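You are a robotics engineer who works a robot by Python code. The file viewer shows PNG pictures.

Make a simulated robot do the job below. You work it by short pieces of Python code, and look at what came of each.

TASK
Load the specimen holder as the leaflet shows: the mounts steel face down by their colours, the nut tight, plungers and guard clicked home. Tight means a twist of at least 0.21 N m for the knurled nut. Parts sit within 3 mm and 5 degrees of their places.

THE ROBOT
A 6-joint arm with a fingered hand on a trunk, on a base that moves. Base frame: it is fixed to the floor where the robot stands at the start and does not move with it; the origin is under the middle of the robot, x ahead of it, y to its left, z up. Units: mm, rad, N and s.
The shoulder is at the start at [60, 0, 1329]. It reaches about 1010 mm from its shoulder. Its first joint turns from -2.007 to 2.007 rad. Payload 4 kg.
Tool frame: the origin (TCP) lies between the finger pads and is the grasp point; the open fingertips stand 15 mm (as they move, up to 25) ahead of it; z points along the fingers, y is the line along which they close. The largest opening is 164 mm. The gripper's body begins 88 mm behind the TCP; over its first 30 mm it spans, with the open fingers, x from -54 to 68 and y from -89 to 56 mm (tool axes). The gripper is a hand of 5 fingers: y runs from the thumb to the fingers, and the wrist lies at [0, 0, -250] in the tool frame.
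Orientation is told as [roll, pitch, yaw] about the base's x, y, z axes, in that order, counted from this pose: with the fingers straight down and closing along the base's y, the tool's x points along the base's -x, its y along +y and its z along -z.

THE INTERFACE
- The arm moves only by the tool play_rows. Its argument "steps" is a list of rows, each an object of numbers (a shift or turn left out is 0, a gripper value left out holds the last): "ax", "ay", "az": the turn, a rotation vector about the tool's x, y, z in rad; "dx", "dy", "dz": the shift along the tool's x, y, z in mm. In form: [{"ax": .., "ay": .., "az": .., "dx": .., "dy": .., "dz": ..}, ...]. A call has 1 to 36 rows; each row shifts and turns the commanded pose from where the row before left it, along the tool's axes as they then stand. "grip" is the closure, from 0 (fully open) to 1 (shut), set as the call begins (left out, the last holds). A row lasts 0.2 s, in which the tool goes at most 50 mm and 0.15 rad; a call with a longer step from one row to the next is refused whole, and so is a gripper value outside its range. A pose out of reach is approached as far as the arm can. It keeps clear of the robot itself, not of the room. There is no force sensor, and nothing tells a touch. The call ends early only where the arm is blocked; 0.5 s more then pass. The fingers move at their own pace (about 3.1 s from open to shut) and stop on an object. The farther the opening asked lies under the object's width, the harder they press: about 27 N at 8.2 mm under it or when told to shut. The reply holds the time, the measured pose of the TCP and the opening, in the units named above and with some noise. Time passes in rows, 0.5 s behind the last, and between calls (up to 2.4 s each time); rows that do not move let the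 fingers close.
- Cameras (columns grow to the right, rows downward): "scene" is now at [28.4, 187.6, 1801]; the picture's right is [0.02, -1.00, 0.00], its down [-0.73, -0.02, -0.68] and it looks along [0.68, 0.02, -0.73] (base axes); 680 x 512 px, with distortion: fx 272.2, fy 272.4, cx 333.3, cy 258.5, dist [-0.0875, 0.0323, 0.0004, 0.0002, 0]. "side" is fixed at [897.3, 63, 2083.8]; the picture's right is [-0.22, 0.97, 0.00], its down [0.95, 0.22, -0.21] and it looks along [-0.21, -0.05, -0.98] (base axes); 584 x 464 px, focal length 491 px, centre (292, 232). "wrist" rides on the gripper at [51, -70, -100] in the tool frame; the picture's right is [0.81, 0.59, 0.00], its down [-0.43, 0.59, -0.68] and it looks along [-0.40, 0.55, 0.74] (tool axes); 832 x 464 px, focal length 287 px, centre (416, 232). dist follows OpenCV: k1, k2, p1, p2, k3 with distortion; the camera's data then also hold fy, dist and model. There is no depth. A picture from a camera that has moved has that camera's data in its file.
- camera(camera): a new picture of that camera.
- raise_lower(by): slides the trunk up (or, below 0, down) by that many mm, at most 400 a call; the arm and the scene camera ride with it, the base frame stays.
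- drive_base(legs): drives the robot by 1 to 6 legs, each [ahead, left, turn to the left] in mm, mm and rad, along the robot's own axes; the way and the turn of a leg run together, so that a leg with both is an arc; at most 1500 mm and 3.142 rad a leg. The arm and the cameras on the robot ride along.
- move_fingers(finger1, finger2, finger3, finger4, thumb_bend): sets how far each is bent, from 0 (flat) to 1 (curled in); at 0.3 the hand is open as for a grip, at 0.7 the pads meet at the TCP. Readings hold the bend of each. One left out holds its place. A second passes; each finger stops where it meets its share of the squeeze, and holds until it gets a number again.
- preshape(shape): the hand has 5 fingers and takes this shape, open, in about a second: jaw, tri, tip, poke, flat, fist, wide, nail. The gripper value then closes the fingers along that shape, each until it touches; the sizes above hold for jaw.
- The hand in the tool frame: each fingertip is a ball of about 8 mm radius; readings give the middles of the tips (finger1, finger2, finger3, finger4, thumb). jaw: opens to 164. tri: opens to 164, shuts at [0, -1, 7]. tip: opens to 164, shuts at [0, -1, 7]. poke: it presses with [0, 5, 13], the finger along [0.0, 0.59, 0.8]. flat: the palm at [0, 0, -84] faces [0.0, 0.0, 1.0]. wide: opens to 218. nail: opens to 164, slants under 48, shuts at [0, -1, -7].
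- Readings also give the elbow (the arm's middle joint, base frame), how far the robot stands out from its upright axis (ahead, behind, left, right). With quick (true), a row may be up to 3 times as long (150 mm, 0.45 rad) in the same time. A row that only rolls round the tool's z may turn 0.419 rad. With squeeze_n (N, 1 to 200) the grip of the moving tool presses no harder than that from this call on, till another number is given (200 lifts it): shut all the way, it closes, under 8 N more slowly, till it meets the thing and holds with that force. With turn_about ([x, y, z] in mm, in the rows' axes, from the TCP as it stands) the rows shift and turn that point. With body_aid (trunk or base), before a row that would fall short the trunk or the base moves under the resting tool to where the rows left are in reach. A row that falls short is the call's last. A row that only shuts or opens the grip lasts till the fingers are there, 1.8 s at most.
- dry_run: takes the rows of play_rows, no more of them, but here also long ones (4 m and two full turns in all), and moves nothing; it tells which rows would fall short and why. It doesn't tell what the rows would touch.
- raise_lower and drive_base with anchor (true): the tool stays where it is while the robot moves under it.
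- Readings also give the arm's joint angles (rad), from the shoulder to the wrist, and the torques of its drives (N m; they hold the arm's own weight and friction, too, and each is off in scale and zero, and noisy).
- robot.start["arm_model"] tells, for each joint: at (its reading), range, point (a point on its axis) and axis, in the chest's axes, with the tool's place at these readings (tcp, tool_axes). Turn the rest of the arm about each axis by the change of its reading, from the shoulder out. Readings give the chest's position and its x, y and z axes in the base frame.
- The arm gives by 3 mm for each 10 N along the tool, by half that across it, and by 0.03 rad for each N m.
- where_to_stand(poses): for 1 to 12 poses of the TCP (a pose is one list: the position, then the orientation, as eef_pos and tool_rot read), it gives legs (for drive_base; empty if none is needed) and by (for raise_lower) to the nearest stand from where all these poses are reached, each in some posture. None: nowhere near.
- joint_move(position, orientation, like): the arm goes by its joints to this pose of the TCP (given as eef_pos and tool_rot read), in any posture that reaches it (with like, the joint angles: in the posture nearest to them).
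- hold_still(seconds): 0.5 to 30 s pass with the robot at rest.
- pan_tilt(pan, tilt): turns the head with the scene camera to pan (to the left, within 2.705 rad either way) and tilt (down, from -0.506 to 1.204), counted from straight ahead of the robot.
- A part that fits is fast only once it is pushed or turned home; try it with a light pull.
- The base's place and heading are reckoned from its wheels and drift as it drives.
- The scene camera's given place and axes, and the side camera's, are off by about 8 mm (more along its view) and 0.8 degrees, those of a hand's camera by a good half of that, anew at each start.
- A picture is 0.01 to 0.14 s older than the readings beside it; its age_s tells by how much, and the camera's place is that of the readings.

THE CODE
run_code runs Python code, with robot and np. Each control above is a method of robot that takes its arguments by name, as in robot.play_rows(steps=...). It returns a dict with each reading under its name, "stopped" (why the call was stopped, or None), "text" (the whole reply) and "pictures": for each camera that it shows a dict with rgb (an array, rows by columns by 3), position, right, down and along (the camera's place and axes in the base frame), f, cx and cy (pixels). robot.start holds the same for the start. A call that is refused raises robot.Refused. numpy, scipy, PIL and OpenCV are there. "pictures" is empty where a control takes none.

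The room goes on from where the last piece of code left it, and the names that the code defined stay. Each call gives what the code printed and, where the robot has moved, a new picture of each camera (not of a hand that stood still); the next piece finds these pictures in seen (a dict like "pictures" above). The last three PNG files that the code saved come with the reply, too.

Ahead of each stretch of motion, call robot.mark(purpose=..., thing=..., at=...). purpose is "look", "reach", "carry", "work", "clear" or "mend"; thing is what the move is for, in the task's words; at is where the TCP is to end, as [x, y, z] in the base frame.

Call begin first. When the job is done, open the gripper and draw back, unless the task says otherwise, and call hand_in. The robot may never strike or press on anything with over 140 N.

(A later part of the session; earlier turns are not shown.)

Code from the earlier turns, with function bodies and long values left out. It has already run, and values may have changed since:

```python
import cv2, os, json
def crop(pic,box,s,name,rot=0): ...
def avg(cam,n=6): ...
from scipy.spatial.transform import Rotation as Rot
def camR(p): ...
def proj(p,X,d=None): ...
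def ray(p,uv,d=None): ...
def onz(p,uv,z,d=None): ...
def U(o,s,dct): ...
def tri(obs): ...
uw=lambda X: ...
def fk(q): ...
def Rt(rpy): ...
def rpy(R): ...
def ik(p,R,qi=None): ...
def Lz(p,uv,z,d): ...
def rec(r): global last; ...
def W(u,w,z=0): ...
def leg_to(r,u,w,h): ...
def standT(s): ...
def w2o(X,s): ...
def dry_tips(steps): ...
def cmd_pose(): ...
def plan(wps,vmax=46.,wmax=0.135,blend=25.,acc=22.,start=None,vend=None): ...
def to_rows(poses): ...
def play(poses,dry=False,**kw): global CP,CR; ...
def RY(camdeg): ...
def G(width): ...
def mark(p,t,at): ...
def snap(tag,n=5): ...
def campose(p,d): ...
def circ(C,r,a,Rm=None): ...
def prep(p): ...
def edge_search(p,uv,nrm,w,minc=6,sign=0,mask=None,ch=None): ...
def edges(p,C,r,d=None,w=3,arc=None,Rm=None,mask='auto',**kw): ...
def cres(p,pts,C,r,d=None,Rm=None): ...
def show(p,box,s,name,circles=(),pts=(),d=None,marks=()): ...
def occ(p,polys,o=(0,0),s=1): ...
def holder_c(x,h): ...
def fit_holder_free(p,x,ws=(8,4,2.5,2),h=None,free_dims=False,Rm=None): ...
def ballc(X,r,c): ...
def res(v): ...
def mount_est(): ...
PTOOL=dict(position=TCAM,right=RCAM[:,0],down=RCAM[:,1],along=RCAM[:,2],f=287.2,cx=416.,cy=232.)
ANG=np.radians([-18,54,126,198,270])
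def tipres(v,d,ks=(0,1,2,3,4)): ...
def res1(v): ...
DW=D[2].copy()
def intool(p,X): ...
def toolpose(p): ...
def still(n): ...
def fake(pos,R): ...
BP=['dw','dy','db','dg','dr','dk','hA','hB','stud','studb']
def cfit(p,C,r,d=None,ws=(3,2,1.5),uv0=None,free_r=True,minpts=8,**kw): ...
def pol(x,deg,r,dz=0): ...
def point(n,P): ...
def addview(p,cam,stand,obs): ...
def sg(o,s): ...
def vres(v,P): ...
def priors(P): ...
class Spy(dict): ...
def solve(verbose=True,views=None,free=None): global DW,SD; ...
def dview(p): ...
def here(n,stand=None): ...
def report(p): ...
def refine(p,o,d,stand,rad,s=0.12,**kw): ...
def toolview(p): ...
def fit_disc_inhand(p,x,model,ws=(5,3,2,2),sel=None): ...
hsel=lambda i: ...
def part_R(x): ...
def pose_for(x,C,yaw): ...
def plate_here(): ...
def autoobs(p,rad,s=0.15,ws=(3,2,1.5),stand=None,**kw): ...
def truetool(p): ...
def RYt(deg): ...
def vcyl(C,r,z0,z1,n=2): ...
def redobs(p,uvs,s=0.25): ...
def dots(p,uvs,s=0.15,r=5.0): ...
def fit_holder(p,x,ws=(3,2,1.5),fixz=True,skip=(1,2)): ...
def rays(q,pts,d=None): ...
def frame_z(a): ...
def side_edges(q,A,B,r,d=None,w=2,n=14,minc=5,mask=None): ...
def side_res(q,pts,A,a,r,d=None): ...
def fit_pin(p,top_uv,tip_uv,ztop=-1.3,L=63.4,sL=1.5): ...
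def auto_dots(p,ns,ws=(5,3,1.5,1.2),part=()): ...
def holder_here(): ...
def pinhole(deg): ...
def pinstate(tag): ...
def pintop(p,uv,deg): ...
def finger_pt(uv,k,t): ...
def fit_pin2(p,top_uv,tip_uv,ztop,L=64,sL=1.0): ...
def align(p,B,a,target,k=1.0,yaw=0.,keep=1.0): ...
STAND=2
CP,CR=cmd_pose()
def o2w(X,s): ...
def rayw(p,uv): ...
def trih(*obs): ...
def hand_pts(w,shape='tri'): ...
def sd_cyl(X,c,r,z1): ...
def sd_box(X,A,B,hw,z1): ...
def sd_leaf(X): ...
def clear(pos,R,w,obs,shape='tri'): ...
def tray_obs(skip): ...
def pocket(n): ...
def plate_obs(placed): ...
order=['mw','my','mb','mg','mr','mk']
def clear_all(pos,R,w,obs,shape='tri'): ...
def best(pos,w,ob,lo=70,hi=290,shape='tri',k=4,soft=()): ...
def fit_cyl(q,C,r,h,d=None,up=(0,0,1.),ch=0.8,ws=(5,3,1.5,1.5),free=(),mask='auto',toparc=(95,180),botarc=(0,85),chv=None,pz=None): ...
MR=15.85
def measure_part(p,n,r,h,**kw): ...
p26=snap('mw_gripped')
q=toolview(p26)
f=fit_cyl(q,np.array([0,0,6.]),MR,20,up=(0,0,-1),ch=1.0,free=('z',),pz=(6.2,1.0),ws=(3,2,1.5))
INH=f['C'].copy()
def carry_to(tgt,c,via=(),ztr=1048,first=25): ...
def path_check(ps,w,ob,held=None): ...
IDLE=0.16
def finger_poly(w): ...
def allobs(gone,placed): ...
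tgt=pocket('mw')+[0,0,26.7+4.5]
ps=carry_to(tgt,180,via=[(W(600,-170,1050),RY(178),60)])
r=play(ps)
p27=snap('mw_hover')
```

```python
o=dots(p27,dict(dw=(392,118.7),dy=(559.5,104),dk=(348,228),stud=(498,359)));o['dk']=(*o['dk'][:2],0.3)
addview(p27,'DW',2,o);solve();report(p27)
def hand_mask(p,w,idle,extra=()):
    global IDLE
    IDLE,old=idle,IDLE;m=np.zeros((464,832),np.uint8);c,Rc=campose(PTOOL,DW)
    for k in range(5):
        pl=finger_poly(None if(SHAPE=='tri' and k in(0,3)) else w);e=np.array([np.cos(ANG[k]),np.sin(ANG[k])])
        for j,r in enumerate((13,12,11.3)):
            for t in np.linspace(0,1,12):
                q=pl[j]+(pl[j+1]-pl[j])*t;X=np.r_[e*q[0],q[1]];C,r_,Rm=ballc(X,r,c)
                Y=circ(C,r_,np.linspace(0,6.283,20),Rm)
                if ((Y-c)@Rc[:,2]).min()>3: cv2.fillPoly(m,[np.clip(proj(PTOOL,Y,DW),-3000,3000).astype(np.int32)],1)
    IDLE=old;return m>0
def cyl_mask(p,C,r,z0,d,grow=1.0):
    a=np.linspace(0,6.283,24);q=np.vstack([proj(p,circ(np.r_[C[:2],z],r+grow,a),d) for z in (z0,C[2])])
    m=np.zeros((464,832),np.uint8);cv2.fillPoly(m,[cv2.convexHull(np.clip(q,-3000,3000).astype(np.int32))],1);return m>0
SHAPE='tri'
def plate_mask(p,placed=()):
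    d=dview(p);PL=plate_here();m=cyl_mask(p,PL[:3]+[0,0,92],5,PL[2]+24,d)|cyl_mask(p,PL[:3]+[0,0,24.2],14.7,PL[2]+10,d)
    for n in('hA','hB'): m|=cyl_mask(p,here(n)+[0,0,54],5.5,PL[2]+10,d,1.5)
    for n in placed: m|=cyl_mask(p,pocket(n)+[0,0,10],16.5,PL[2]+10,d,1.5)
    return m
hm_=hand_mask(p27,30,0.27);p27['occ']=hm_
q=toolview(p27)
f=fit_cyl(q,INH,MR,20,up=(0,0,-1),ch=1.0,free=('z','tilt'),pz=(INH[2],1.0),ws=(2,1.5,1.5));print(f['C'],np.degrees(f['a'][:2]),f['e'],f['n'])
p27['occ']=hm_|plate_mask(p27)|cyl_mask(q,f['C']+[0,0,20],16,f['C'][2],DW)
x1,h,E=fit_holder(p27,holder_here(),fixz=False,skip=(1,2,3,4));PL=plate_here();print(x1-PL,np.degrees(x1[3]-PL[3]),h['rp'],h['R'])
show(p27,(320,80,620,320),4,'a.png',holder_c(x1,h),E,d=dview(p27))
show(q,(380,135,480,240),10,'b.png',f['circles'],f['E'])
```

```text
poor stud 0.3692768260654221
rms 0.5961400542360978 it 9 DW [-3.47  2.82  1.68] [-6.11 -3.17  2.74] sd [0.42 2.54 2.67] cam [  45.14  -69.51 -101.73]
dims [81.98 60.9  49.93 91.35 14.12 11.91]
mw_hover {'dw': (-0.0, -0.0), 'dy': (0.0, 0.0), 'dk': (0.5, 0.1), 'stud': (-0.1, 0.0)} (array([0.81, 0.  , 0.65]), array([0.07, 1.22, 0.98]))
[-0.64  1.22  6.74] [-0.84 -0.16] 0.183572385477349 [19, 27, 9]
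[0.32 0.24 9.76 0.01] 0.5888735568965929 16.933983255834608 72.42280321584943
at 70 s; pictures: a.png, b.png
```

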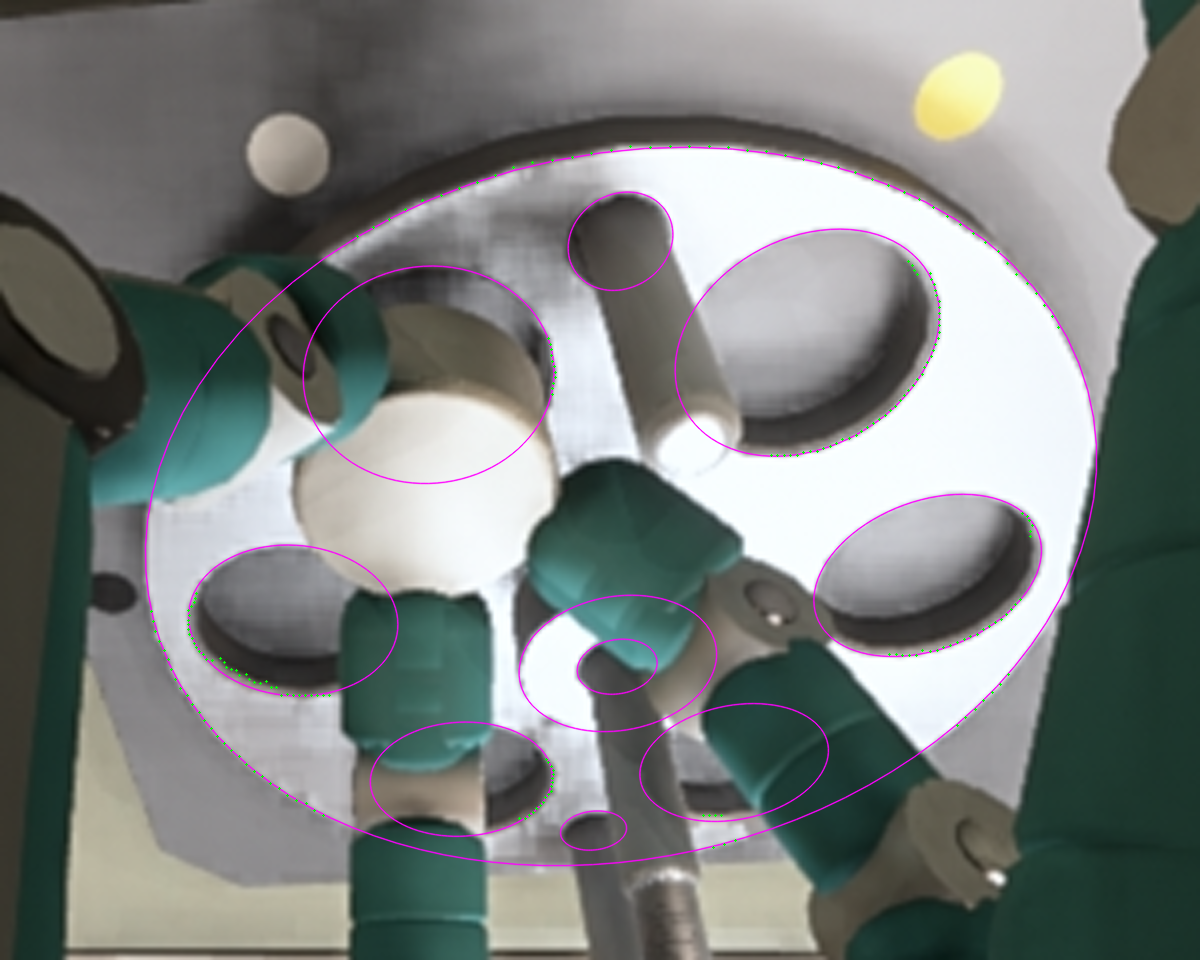

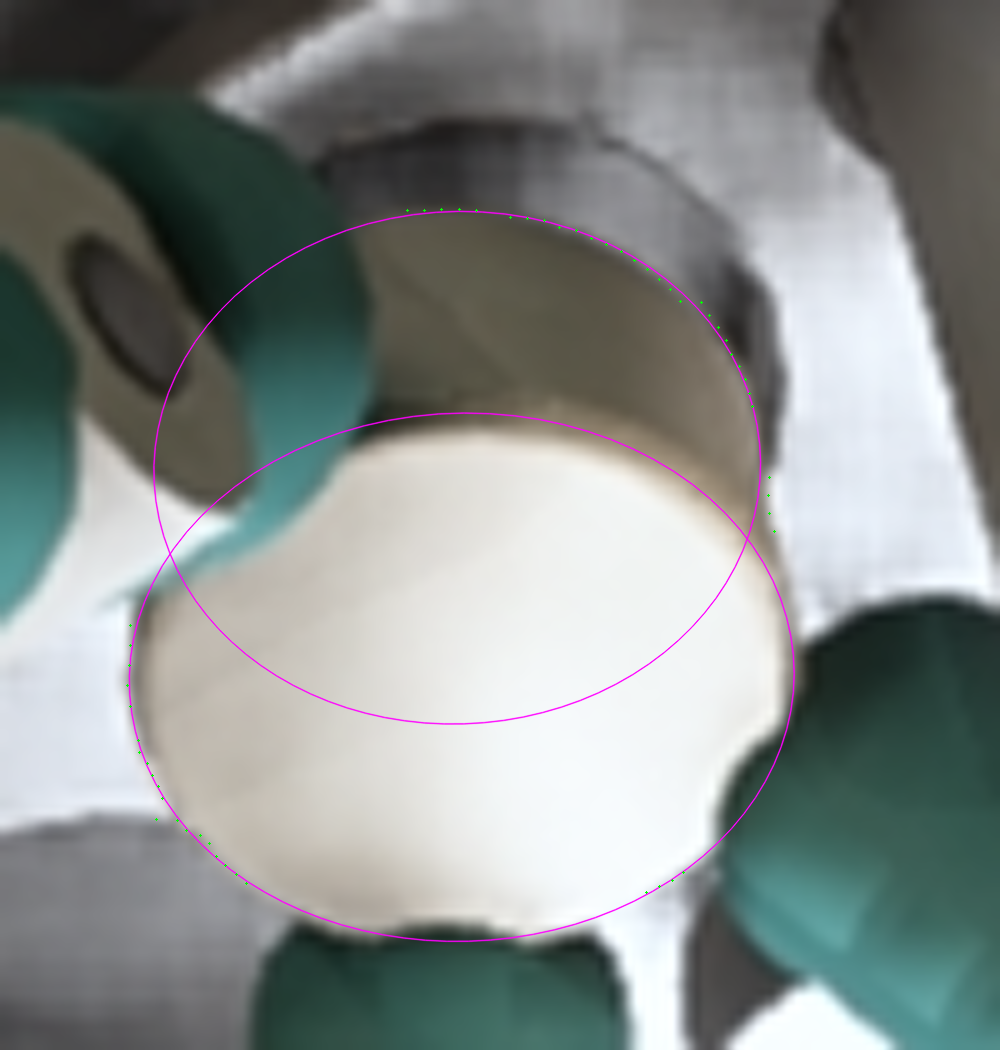

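```python
HOFF=np.array([0.22,0.1,10.0,np.radians(0.6)])
o_,R=truetool(p27);Bm=f['C']-f['a']*20;err=pocket('mw')-(o_+R@Bm);print('err',err,'true-cmd',o_-CP,'axis',np.degrees((R@f['a'])[:2]))
def lower_in(p,Bm,target,zend,k=0.9,step=2.6):
    "shift sideways first, then sink so that the TCP ends at zend"
    o_,R=truetool(p);err=target-(o_+R@Bm);t1=CP+np.r_[err[:2]*k,0];dz=zend-o_[2]
    n=int(np.ceil(abs(dz)/step));zs=np.r_[-0.6,np.linspace(-0.6,dz,n+1)[1:]]
    return play([(t1+[0,0,z],CR) for z in zs])
tq=last['joint torques']
r=lower_in(p27,Bm,pocket('mw'),pocket('mw')[2]+19.5);print(tq,r['joint torques'])
p28=snap('mw_in');p28['occ']=hm_
o=auto_dots(p28,['dw','dy']);addview(p28,'DW',2,o);solve(False)
q=toolview(p28);f2=fit_cyl(q,f['C'],MR,20,up=(0,0,-1),ch=1.0,free=('z',),pz=(f['C'][2],1.0),ws=(2,1.5,1.5),botarc=(0,0));o_,R=truetool(p28)
print(f2['C'],'top',o_+R@f2['C'],pocket('mw'),'true-cmd',o_-CP)
show(p28,(350,110,520,260),7,'a.png',[(pocket('mw'),17.1)],d=dview(p28))
```

```text
err [-0.81  0.55 -5.91] true-cmd [ 0.18 -2.21  0.84] axis [ 0.59 -0.54]
t 71.4 cmd [677.63 -44.16 948.7 ] err [ 0.87 -1.84  2.6 ] rot err mrad [0.91 1.78 0.39] w 27.4
[1.29, -22.38, 0.94, -7.84, -0.01, -0.03, 0.12] [0.83, -19.21, 0.61, -5.87, 0.07, 0.06, 0.08]
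mw_in 28 cam in cmd [  49.66  -70.57 -103.3 ] rot [ 0.37 -3.77 -1.29]
[-1.77  1.25 10.52] top [679.5  -44.65 940.63] [679.03 -45.25 930.01] true-cmd [-0.28 -0.79  2.44]
at 71 s; pictures: scene, wrist, side, a.png
```

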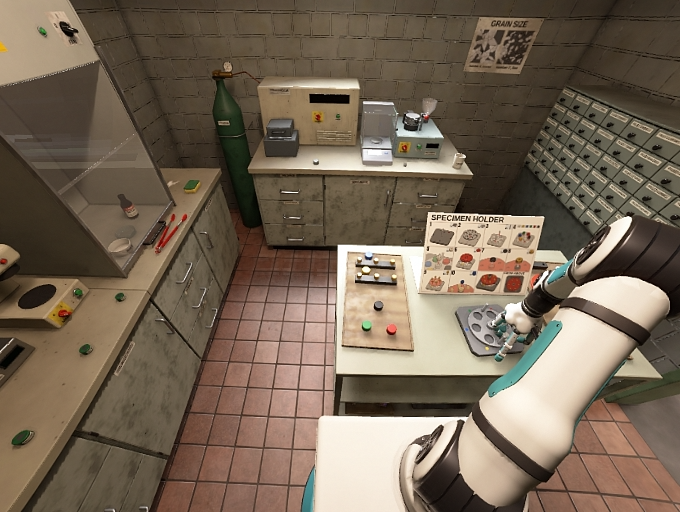

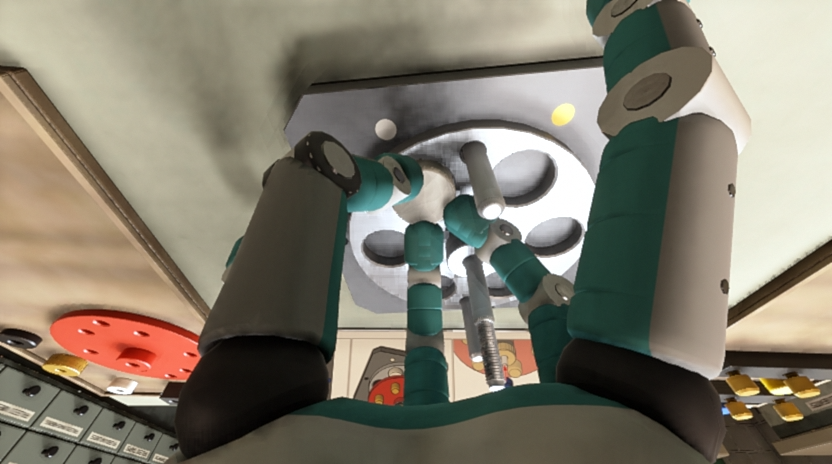

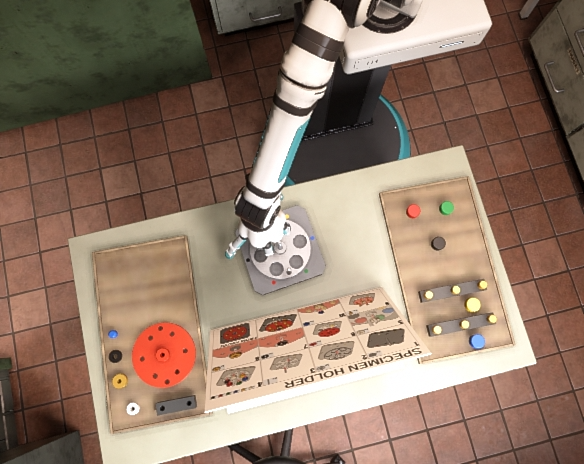

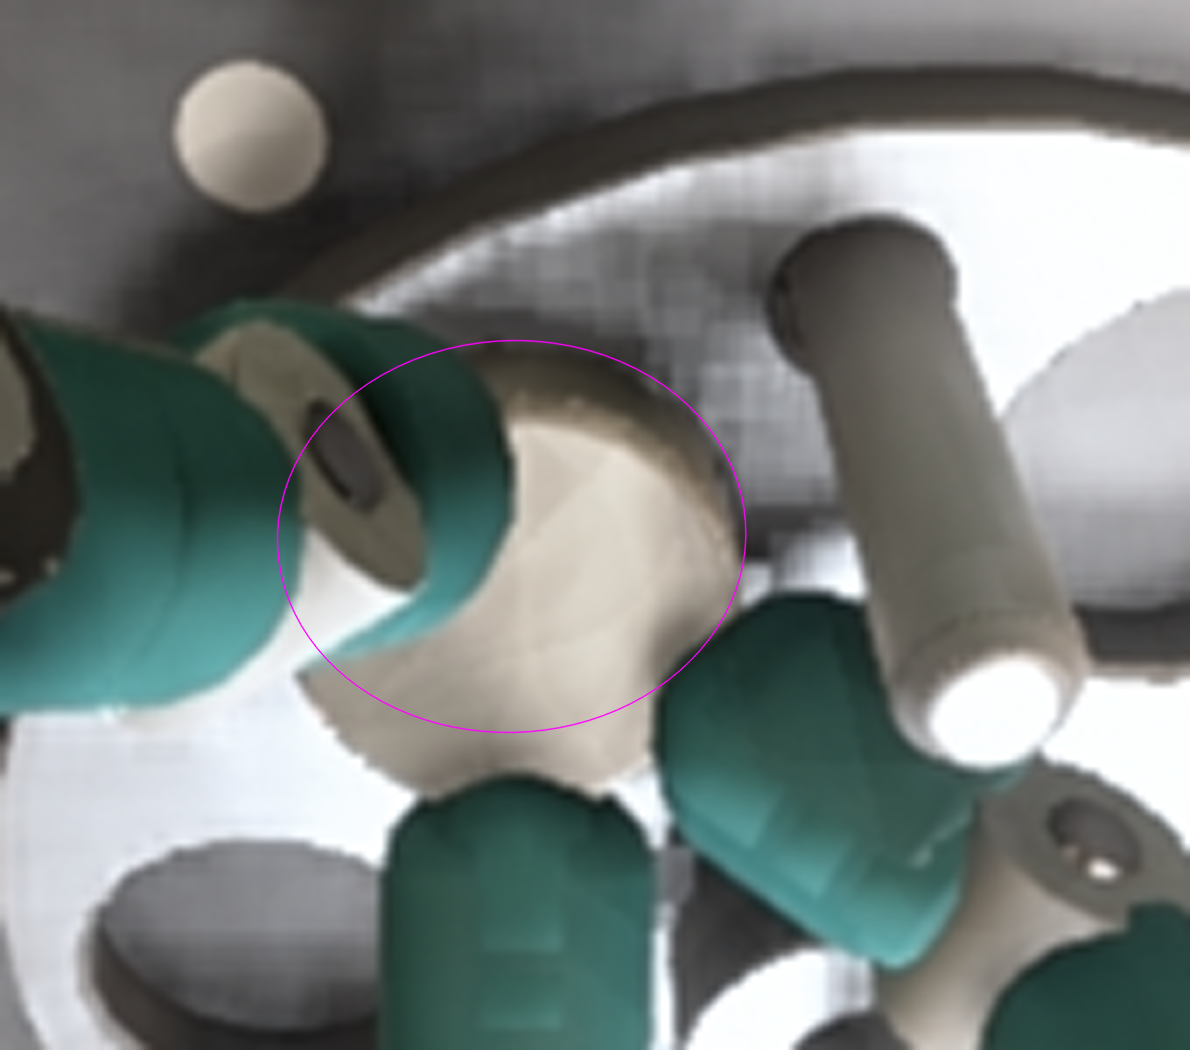

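```python
print(last['fingertips'],last['bend'])
mark('clear','white mount',np.r_[CP[:2],1045])
r=play([(CP+[0,0,2],CR),(CP+[0,0,3],CR),(CP+[0,0,3.5],CR)],grip=G(38));print(r['fingertips'],r['bend'])
p29=snap('mw_released');show(p29,(350,110,520,260),7,'a.png',[(pocket('mw')+[0,0,9],MR)],d=dview(p28))
for IDLE in (0.0,0.15,0.3):
    print('idle',IDLE)
    print(' my pick');best(here('my')+[0,0,7.5],37,tray_obs(['mw','my']),lo=30,k=2)
    print(' mb pick first');best(here('mb')+[0,0,7.5],38,tray_obs(['mw','mb']),lo=30,k=3)
    print(' mb pick second');best(here('mb')+[0,0,7.5],38,tray_obs(['mw','my','mb']),lo=30,k=3)
IDLE=0.3
for i,n in enumerate(order[1:]):
    print(n,'put');best(pocket(n)+[0,0,21.5],36,plate_obs(order[:i+1]),soft=order+['hub'],k=3)
```

```text
[[88.9, -29.1, 5.3], [9.7, 14.0, 4.2], [-11.0, 14.1, 3.3], [-89.0, -28.6, 5.0], [-0.7, -15.4, 4.1]] [0.27, 0.67, 0.66, 0.27, 0.64]
t 72.4 cmd [677.63 -44.16 952.2 ] err [ 0.17  0.26 -0.5 ] rot err mrad [0.   0.   1.39] w 37.4
[[112.6, -35.4, -10.7], [16.4, 22.0, 7.1], [-16.1, 22.5, 7.4], [-111.9, -35.7, -9.6], [-0.1, -27.3, 7.0]] [0.0, 0.61, 0.61, 0.0, 0.61]
mw_released 29 cam in cmd [  48.86  -70.16 -100.7 ] rot [ 0.77 -3.18 -0.52]
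idle 0.0
 my pick
   c 232.0 [('p3', -2.6), ('p6', -2.0), ('rack2', 0.6), ('rack1', 1.6)]
   c 48.0 [('p5', -4.4), ('p2', -4.1), ('rack2', 0.8), ('rack1', 1.6)]
 mb pick first
   c 62.0 [('rack1', 8.6), ('p3', 8.9), ('rack2', 9.5), ('p5', 10.9)]
   c 64.0 [('rack1', 8.6), ('rack2', 10.5), ('p5', 12.3), ('p3', 12.8)]
   c 66.0 [('rack1', 8.6), ('p2', 11.4), ('rack2', 11.5), ('p6', 13.2)]
 mb pick second
   c 62.0 [('rack1', 8.6), ('p3', 8.9), ('rack2', 9.5), ('p5', 10.9)]
   c 64.0 [('rack1', 8.6), ('rack2', 10.5), ('p5', 12.3), ('p3', 12.8)]
   c 66.0 [('rack1', 8.6), ('p2', 11.4), ('rack2', 11.5), ('p6', 13.2)]
idle 0.15
 my pick
   c 232.0 [('p3', -2.6), ('p6', -2.0), ('rack2', 0.6), ('rack1', 1.6)]
   c 48.0 [('p5', -4.4), ('p2', -4.1), ('rack2', 0.8), ('rack1', 1.6)]
 mb pick first
   c 52.0 [('my', 2.1), ('rack1', 3.3), ('p5', 3.4), ('rack2', 5.0)]
   c 196.0 [('my', 2.1), ('rack1', 3.3), ('p5', 3.4), ('rack2', 5.0)]
   c 80.0 [('rack1', 2.0), ('p2', 2.1), ('p6', 3.0), ('rack2', 7.0)]
 mb pick second
   c 52.0 [('rack1', 3.3), ('p5', 3.4), ('rack2', 5.0), ('p3', 5.8)]
   c 196.0 [('rack1', 3.3), ('p5', 3.4), ('rack2', 5.0), ('p3', 5.8)]
   c 80.0 [('rack1', 2.0), ('p2', 2.1), ('p6', 3.0), ('rack2', 7.0)]
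idle 0.3
 my pick
   c 48.0 [('p5', -4.4), ('p2', -4.1), ('rack2', 0.8), ('rack1', 1.6)]
   c 228.0 [('p6', -4.9), ('mb', -4.8), ('rack2', -0.9), ('p3', 0.4)]
 mb pick first
   c 78.0 [('my', 3.4), ('p6', 4.4), ('rack2', 7.9), ('rack1', 10.1)]
   c 222.0 [('my', 3.4), ('p6', 4.4), ('rack2', 7.9), ('rack1', 10.1)]
   c 46.0 [('my', -2.2), ('p5', -1.1), ('rack2', 2.6), ('rack1', 15.5)]
 mb pick second
   c 62.0 [('rack1', 9.2), ('rack2', 9.5), ('p5', 10.9), ('p6', 16.3)]
   c 206.0 [('rack1', 9.2), ('rack2', 9.5), ('p5', 10.9), ('p6', 16.3)]
   c 108.0 [('rack2', -2.6), ('p6', -2.2), ('p5', 16.9), ('p4', 22.6)]
my put
   c 124.0 [('mw', 3.9), ('hub', 4.7), ('stud', 11.8), ('hA', 16.4)]
   c 268.0 [('mw', 3.9), ('hub', 4.7), ('stud', 11.8), ('hA', 16.4)]
   c 234.0 [('mw', -2.1), ('stud', 1.4), ('hA', 1.5), ('hB', 7.7)]
mb put
   c 204.0 [('my', 2.3), ('hB', 5.3), ('hub', 6.8), ('stud', 14.7)]
   c 70.0 [('hub', 1.9), ('my', 6.5), ('stud', 7.2), ('hB', 14.2)]
   c 154.0 [('mw', 1.7), ('my', 2.6), ('stud', 4.7), ('hB', 15.4)]
mg put
   c 204.0 [('hub', 2.0), ('my', 2.8), ('stud', 7.1), ('mb', 18.0)]
   c 160.0 [('hub', -0.3), ('hB', 1.7), ('stud', 2.5), ('mb', 9.3)]
   c 94.0 [('mw', -1.5), ('hA', 1.5), ('my', 1.7), ('mb', 2.6)]
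mr put
   c 94.0 [('mw', 1.7), ('hub', 2.3), ('mg', 6.5), ('stud', 7.6)]
   c 288.0 [('mg', -1.1), ('hub', 1.9), ('stud', 6.9), ('hB', 9.1)]
   c 138.0 [('hub', -0.5), ('hB', 0.9), ('stud', 2.0), ('mb', 11.7)]
mk put
   c 240.0 [('mw', 1.9), ('mr', 2.3), ('hub', 7.1), ('stud', 15.1)]
   c 116.0 [('mw', -2.2), ('mg', -1.2), ('mb', 1.7), ('mr', 3.4)]
   c 146.0 [('mr', -2.3), ('my', -0.2), ('mb', 0.6), ('mw', 3.1)]
at 72 s; pictures: scene, wrist, side, a.png
```

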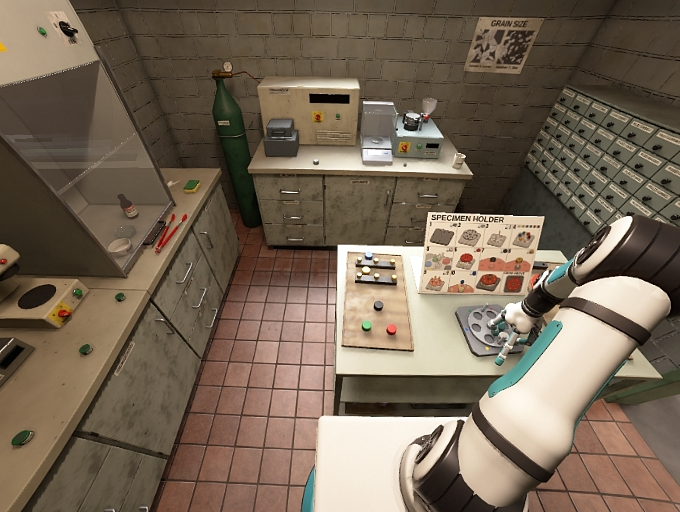

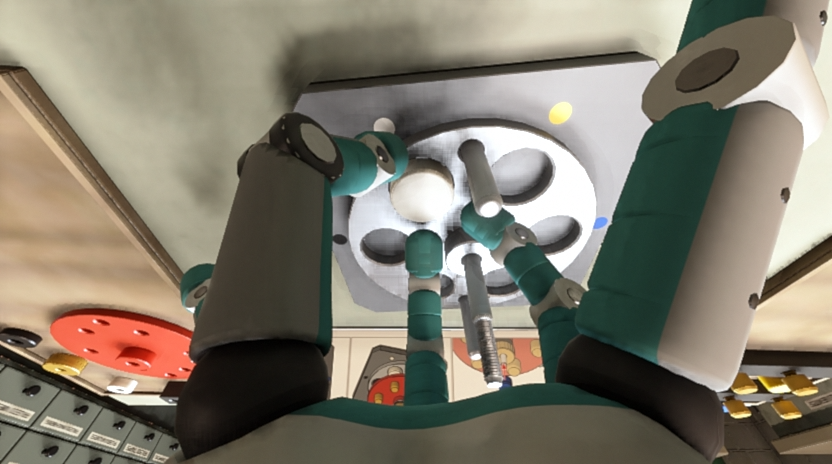

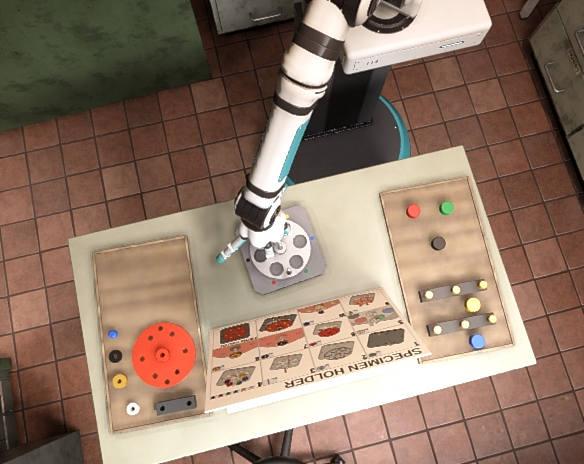

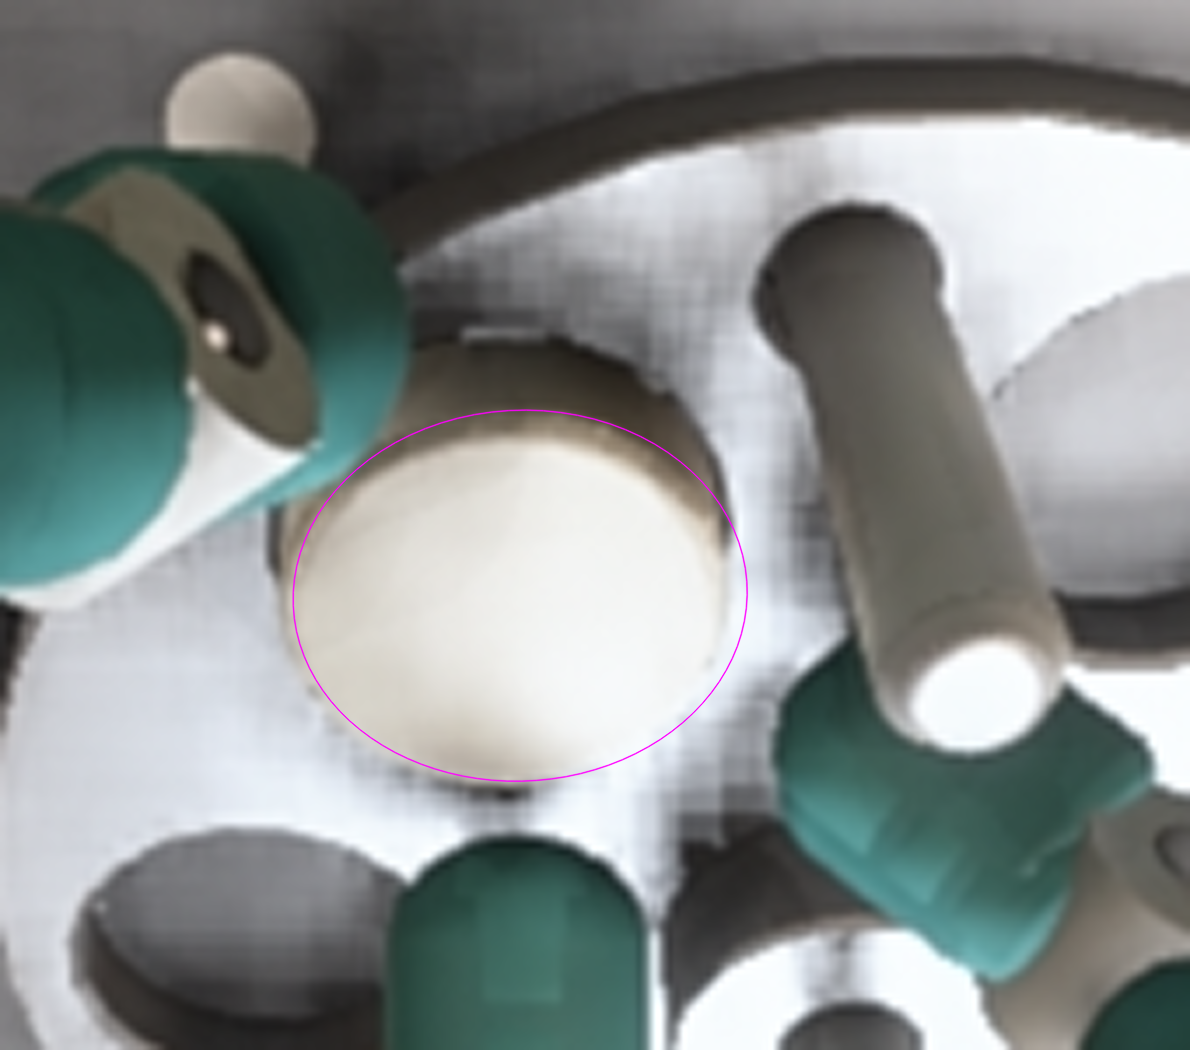

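```python
IDLE=0.0
m=here('my');tgt=m+[0,0,46]
ps=plan([(np.r_[CP[:2],1058],CR,22),(W(640,40,1045),RY(215),110),(tgt+[0,0,25],RY(232),25),(tgt,RY(232))],acc=22,vend=12)
path_check(ps,38,allobs(['mw','my'],['mw']))
mark('reach','yellow mount',m+[0,0,7])
r=play(ps)
p30=snap('my_above');print(r['fingertips'],r['bend'],r['joint angles'])
show(p30,(220,0,660,330),3,'a.png',marks=[here(n) for n in ['mr','mg','mk','my','mb','p1','p2','p3','p4','p5','p6']])
```

```text
19 rows; least clearances [('Pmw', (3.0, 1)), ('hub', (6.9, 1)), ('p6', (13.1, 19)), ('stud', (13.3, 1)), ('hA', (14.0, 1)), ('p3', (14.2, 19))]
t 77.3 cmd [735.66 468.74 977.12] err [ 0.04 -1.84 -0.42] rot err mrad [-2.66  0.97 -2.18] w 37.6
my_above 30 cam in cmd [ 52.35 -71.65 -99.98] rot [ 0.58 -1.01  1.79]
[[112.6, -35.4, -10.7], [16.4, 22.0, 7.1], [-16.1, 22.5, 7.4], [-111.7, -35.4, -8.7], [-0.1, -27.3, 7.0]] [0.0, 0.61, 0.61, 0.0, 0.61] [-0.093, 0.969, 0.0, 1.21, 0.0, 0.963, -1.449]
at 77 s; pictures: scene, wrist, side, a.png
```

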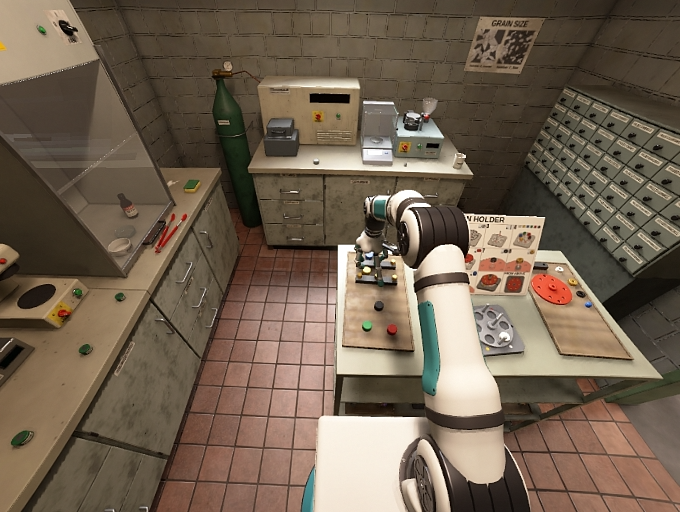

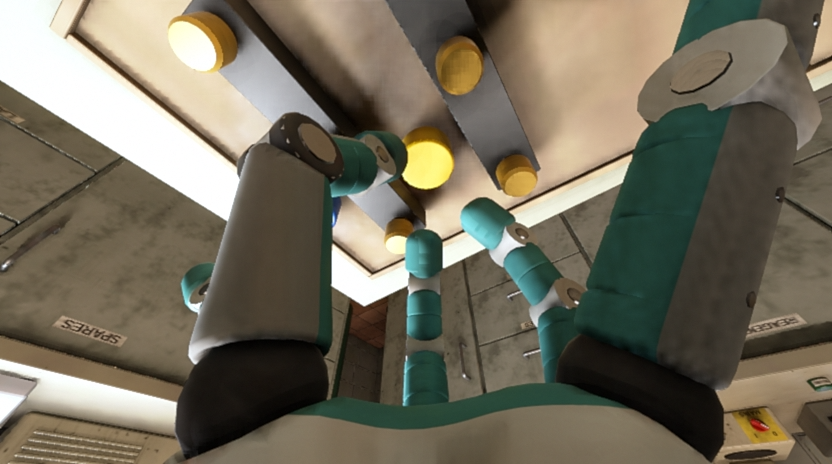

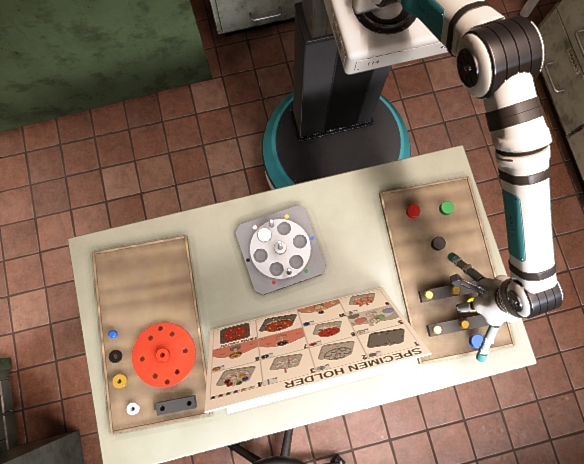

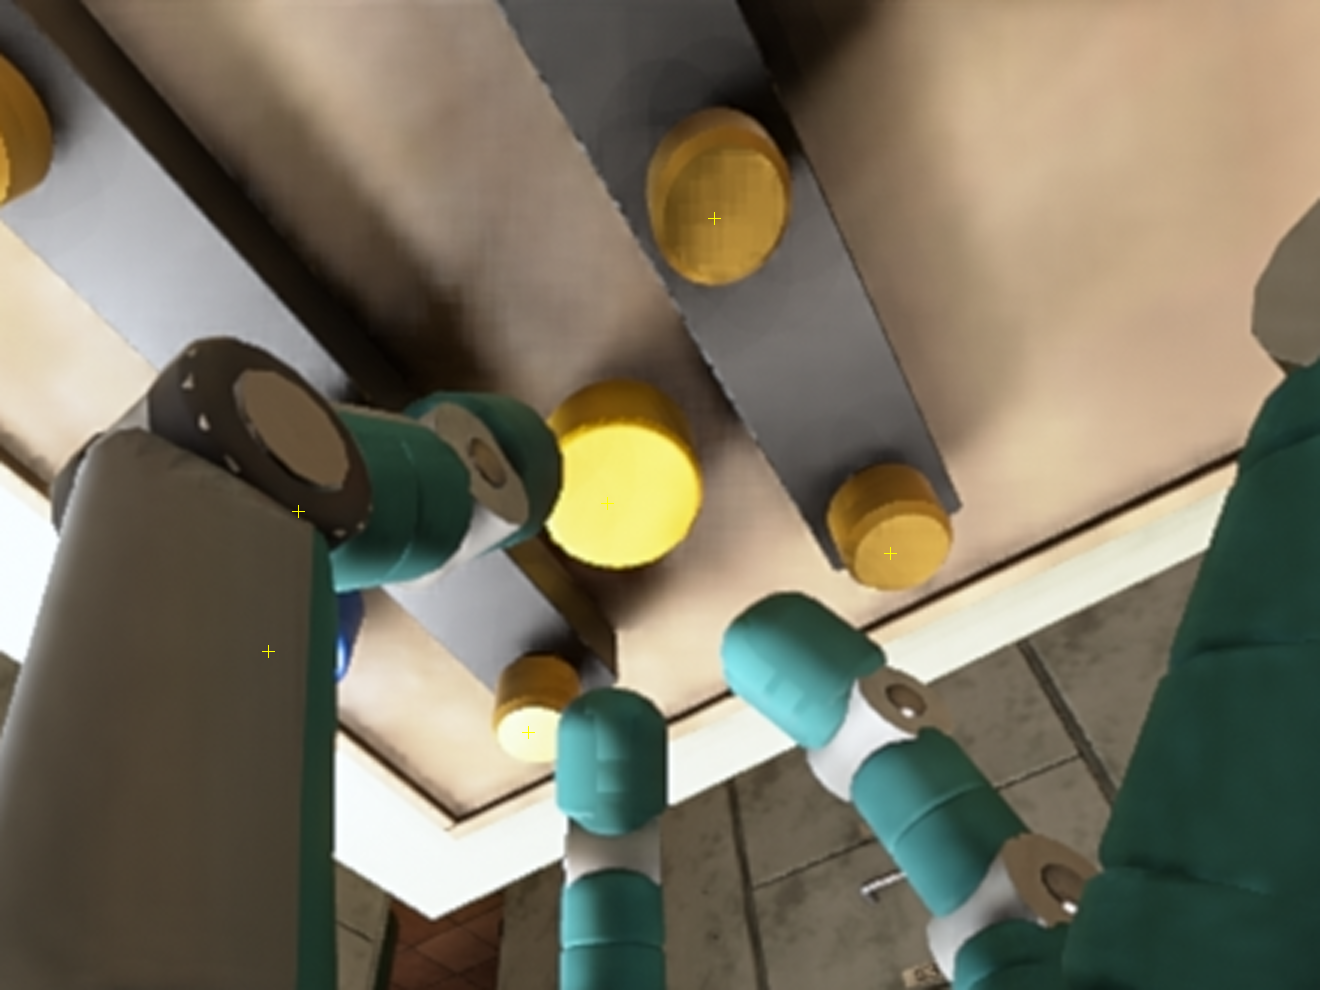

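```python
p30['occ']=hand_mask(p30,38,0.)
fs={}
for n in('p2','p3','p4','p6'):
    fs[n]=fit_cyl(p30,here(n),9.8,17,ch=1.2,free=('r','h') if n!='p6' else (),chv=(-.6,-.3,1));print(n,{k:fs[n][k] for k in('r','h','e','n')})
fs['my']=fit_cyl(p30,here('my'),MR,20,ch=1.0,chv=(-.5,-.5,1));print(fs['my']['e'])
addview(p30,'DW',2,{n:(*f['uv'],0.25 if n!='p6' else 0.5) for n,f in fs.items()})
show(p30,(150,0,560,270),3,'a.png',sum([f['circles'] for f in fs.values()],[]),sum([f['E'] for f in fs.values()],[]))
solve();report(p30);o_,R=truetool(p30);print('true-cmd',o_-CP)
for n in ['my','mb','p1','p2','p3','p4','p5','p6']: print(n,uw(here(n)))
d=dview(p30)
for uv in U((220,0),3,dict(a=(838,568),b=(960,508),c=(500,0),d=(614,682),e=(505,550),f=(20,0))).values(): print(uw(onz(p30,uv,here('my')[2]-2.7,d)))
```

```text
p2 {'r': np.float64(9.39820320514011), 'h': np.float64(14.970971270477163), 'e': 0.22088823890636122, 'n': [37, 34, 24]}
p3 {'r': np.float64(9.490541890033905), 'h': np.float64(14.942292249227274), 'e': 0.17603197364012302, 'n': [31, 29, 24]}
p4 {'r': np.float64(9.325971835446923), 'h': np.float64(16.3593897067308), 'e': 0.15439509509027274, 'n': [13, 30, 23]}
p6 {'r': np.float64(9.8), 'h': np.float64(17.0), 'e': 0.22125675292209168, 'n': [1, 20, 11]}
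0.3245016991854304
rms 0.6144189962871067 it 7 DW [-3.63  2.69  1.61] [-6.02 -3.08  2.62] sd [0.42 2.49 2.64] cam [  45.09  -69.72 -101.69]
dims [81.97 60.9  49.93 91.34 14.12 11.91]
my_above {'p2': (0.0, 0.0), 'p3': (0.0, 0.0), 'p4': (0.0, 0.0), 'p6': (-0.6, -2.1), 'my': (-0.0, -0.0)} (array([-0.66,  0.13,  0.56]), array([ 0.22, -0.69,  0.61]))
true-cmd [-0.64 -2.38 -1.55]
my [866.95  86.33 931.34]
mb [948.8   68.6  931.27]
p1 [819.4  -12.97 949.2 ]
p2 [823.92  51.32 949.3 ]
p3 [828.26 115.98 949.2 ]
p4 [899.49 -18.67 949.23]
p5 [903.5   46.05 949.18]
p6 [907.4  110.6  949.25]
[841.42 128.06 928.64]
[816.12 130.12 928.64]
[834.45  16.7  928.64]
[896.94 124.56 928.64]
[892.53  82.03 928.64]
[885.13 -23.36 928.64]
at 77 s; pictures: a.png
```

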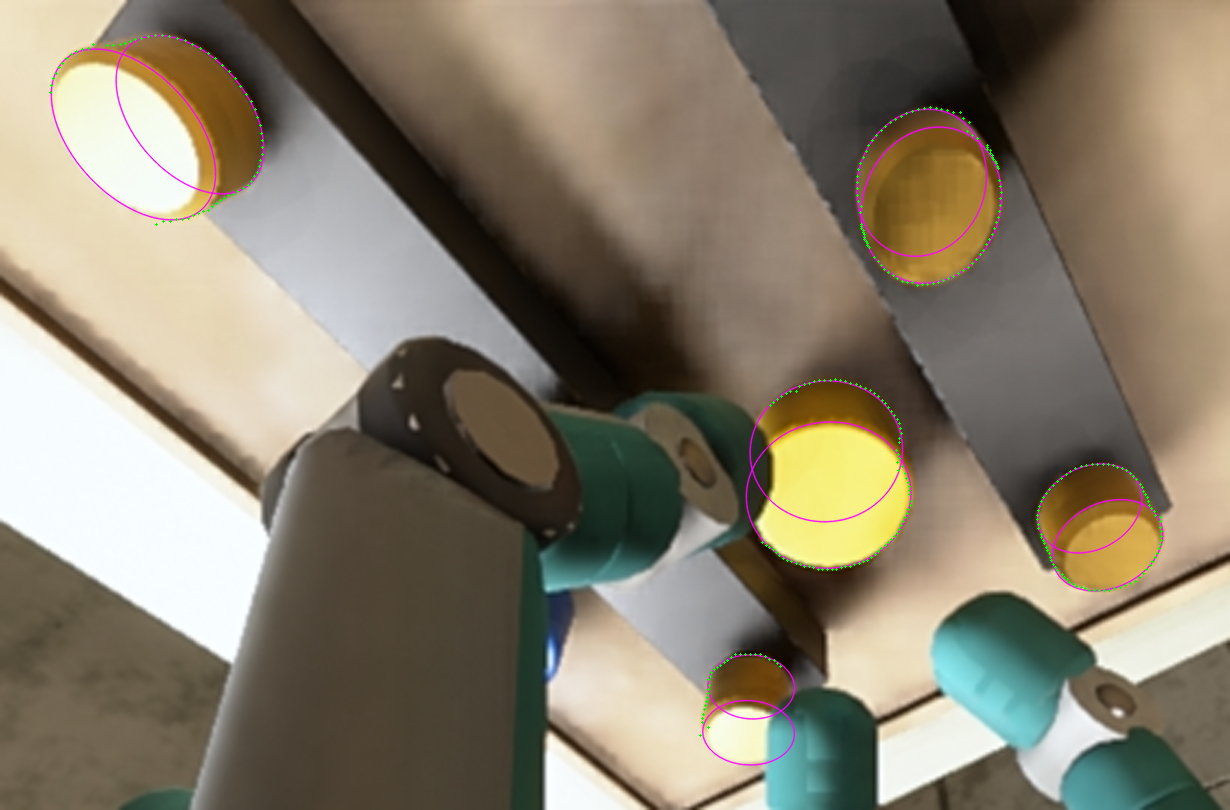

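```python
p30['view']['obs'].pop('p6');solve(False);o_,R=truetool(p30)
def hand_pts(w,shape='tri'):
    P=[];Rr=[]
    ws=w if np.ndim(w) else [w]*5
    for k in range(5):
        pl=finger_poly(None if(shape=='tri' and k in(0,3)) else ws[k]);e=np.array([np.cos(ANG[k]),np.sin(ANG[k])])
        for j,r in enumerate((10.5,9,9)):
            for t in np.linspace(0,1,9):
                q=pl[j]+(pl[j+1]-pl[j])*t;P.append([*(e*q[0]),q[1]+(1 if j==2 else 0)*t]);Rr.append(r)
    for t in np.linspace(0,1,4): P.append(np.array([30,-42,-150])*(1-t)+t*np.array([56,-80,-112]));Rr.append(22)
    P.append([0,0,-135]);Rr.append(52)
    return np.array(P),np.array(Rr)
def widths(off,r):
    "openings at which each finger's ball lies r from a part whose middle is at off (tool x,y)"
    out=[]
    for k in range(5):
        e=np.array([np.cos(ANG[k]),np.sin(ANG[k])]);b=e@off;out.append(2*(b+np.sqrt(max(b*b-off@off+r*r,0))-8))
    return out
ob=tray_obs(['mw','my'])
for n in ['p1','p2','p3','p4','p5','p6']: ob[n]=lambda X,c=here(n):sd_cyl(X,c,9.5,c[2]-0.7)
for dd in (0,3,5,7,9):
    bestv=None
    for c in np.arange(224,240,1.):
        for ox in np.arange(-3,3.1,1):
            off=np.array([ox,-dd*1.]);Rr_=RY(c);pos=here('my')-Rr_@np.r_[off,7.5]
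            d1=clear_all(pos,Rr_,widths(off,MR+8+3),ob);d2=clear_all(pos,Rr_,widths(off,MR+8),ob);v=min(min(d1.values()),min(d2.values()))
            if bestv is None or v>bestv[0]: bestv=(v,c,ox,sorted(d1.items(),key=lambda t:t[1])[:4],np.round(widths(off,MR+11),1))
    print(dd,bestv)
```

```text
0 (-1.8, np.float64(233.0), np.float64(2.0), [('p3', -1.8), ('p6', -1.7), ('rack2', -0.0), ('rack1', 1.3)], array([41.5, 40. , 35.3, 33.9, 37.6]))
3 (-0.0, np.float64(233.0), np.float64(2.0), [('p3', -0.0), ('p6', 0.0), ('rack2', 1.3), ('rack1', 2.7)], array([43.2, 34.8, 30.5, 35.3, 43.6]))
5 (1.1, np.float64(232.0), np.float64(1.0), [('p3', 1.1), ('p6', 1.3), ('rack2', 2.5), ('rack1', 3.5)], array([42. , 30.3, 28.3, 37.9, 47.7]))
7 (2.3, np.float64(232.0), np.float64(1.0), [('p3', 2.3), ('p6', 2.4), ('rack2', 3.5), ('rack1', 4.4)], array([42.4, 26.6, 24.8, 38.3, 51.7]))
9 (3.5, np.float64(232.0), np.float64(1.0), [('p3', 3.5), ('p6', 3.6), ('rack2', 4.5), ('rack1', 5.4)], array([42.6, 22.9, 21.2, 38.3, 55.7]))
at 77 s; pictures: none, as the robot has not moved
```

```python
r=rec(robot.move_fingers(finger1=0,finger4=0,finger2=0.634,finger3=0.638,thumb_bend=0.562));print(r['fingertips'],r['bend'],[round(float(np.hypot(*t[:2])),1) for t in r['fingertips']])
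q_=cmd_pose();print(q_[0]-CP,Rot.from_matrix(q_[1]@CR.T).as_rotvec()*1000)
```

```text
[[118.7, -38.2, -16.3], [12.4, 18.3, 6.3], [-13.1, 17.9, 7.0], [-117.9, -38.0, -17.2], [-0.2, -37.1, 7.4]] [0.0, 0.63, 0.63, 0.0, 0.56] [124.7, 22.1, 22.2, 123.9, 37.1]
[ 0.29 -0.44 -0.07] [ 0.46  0.32 -0.95]
at 79 s; pictures: scene, wrist, side
```

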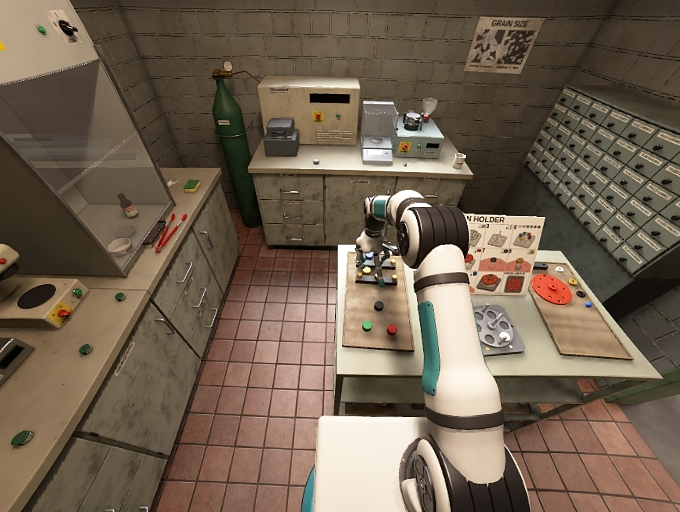

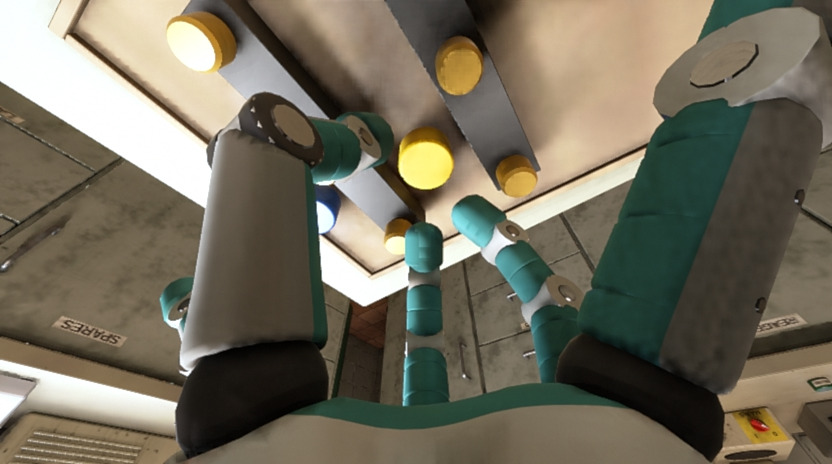

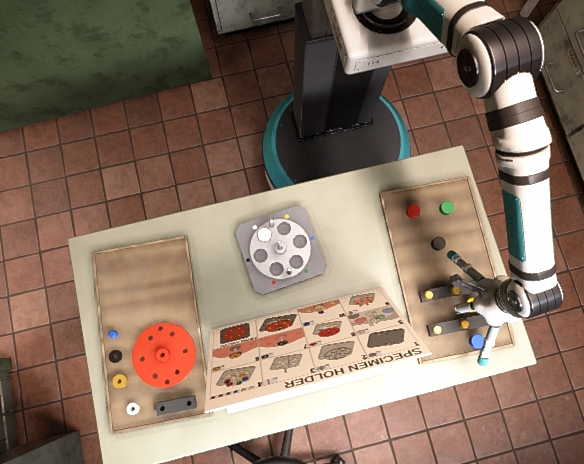

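```python
OFF=np.array([0.8,-6.8]);m=here('my');o_,R=truetool(p30)
tgt=m-CR@np.r_[OFF,20]-(o_-CP)*0.8
r=play(plan([(tgt+[0,0,8],CR),(tgt,CR)],acc=9,blend=5))
p31=snap('my_near');p31['occ']=hand_mask(p31,28,0.)|hand_mask(p31,58,0.)&(np.arange(832)[None]<400)
PH=dict(r=9.45,h=15.5,ch=1.3,chv=(-.6,-.3,1))
def obs_parts(p,ns,sig=0.25):
    fs={}
    for n in ns:
        uv=proj(p,here(n),DW)[0]
        if not(0<uv[0]<832 and 0<uv[1]<464): continue
        try: f=fit_cyl(p,here(n),**(PH if n[0]=='p' else dict(r=MR,h=20,ch=1.0,chv=CV.get(n))))
        except Exception as e: print(n,'failed');continue
        if f['e']<0.45 and f['n'][0]>8 and f['n'][1]>8: fs[n]=f
        else: print('skip',n,round(f['e'],2),f['n'])
    addview(p,'DW',STAND,{n:(*f['uv'],sig) for n,f in fs.items()});return fs
CV=dict(my=(-.5,-.5,1),mr=(-1,.7,.3),mg=(.6,-1,.4),mb=(1,0,-1),mk=(.33,.33,.33))
fs=obs_parts(p31,['my','p2','p3','p4']);solve(False);report(p31)
o_,R=truetool(p31);print('true-cmd',o_-CP,R.T@(here('my')-o_))
show(p31,(250,0,620,300),3,'a.png',sum([f['circles'] for f in fs.values()],[]),sum([f['E'] for f in fs.values()],[]))
```

```text
t 79.7 cmd [732.74 477.23 952.56] err [ 0.06 -2.33 -1.16] rot err mrad [-2.66  0.97 -2.18] w 106.6
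my_near 31 cam in cmd [  50.93  -71.75 -100.94] rot [ 1.9  -0.98  2.79]
my_near {'my': (-0.1, 0.1), 'p2': (0.1, -0.1), 'p3': (-0.1, 0.0), 'p4': (0.0, 0.0)} (array([ 0.29, -0.69,  0.08]), array([-0.25,  0.32, -0.37]))
true-cmd [-0.41 -2.66 -0.85] [ 0.48 -5.95 20.32]
at 80 s; pictures: scene, wrist, side, a.png
```

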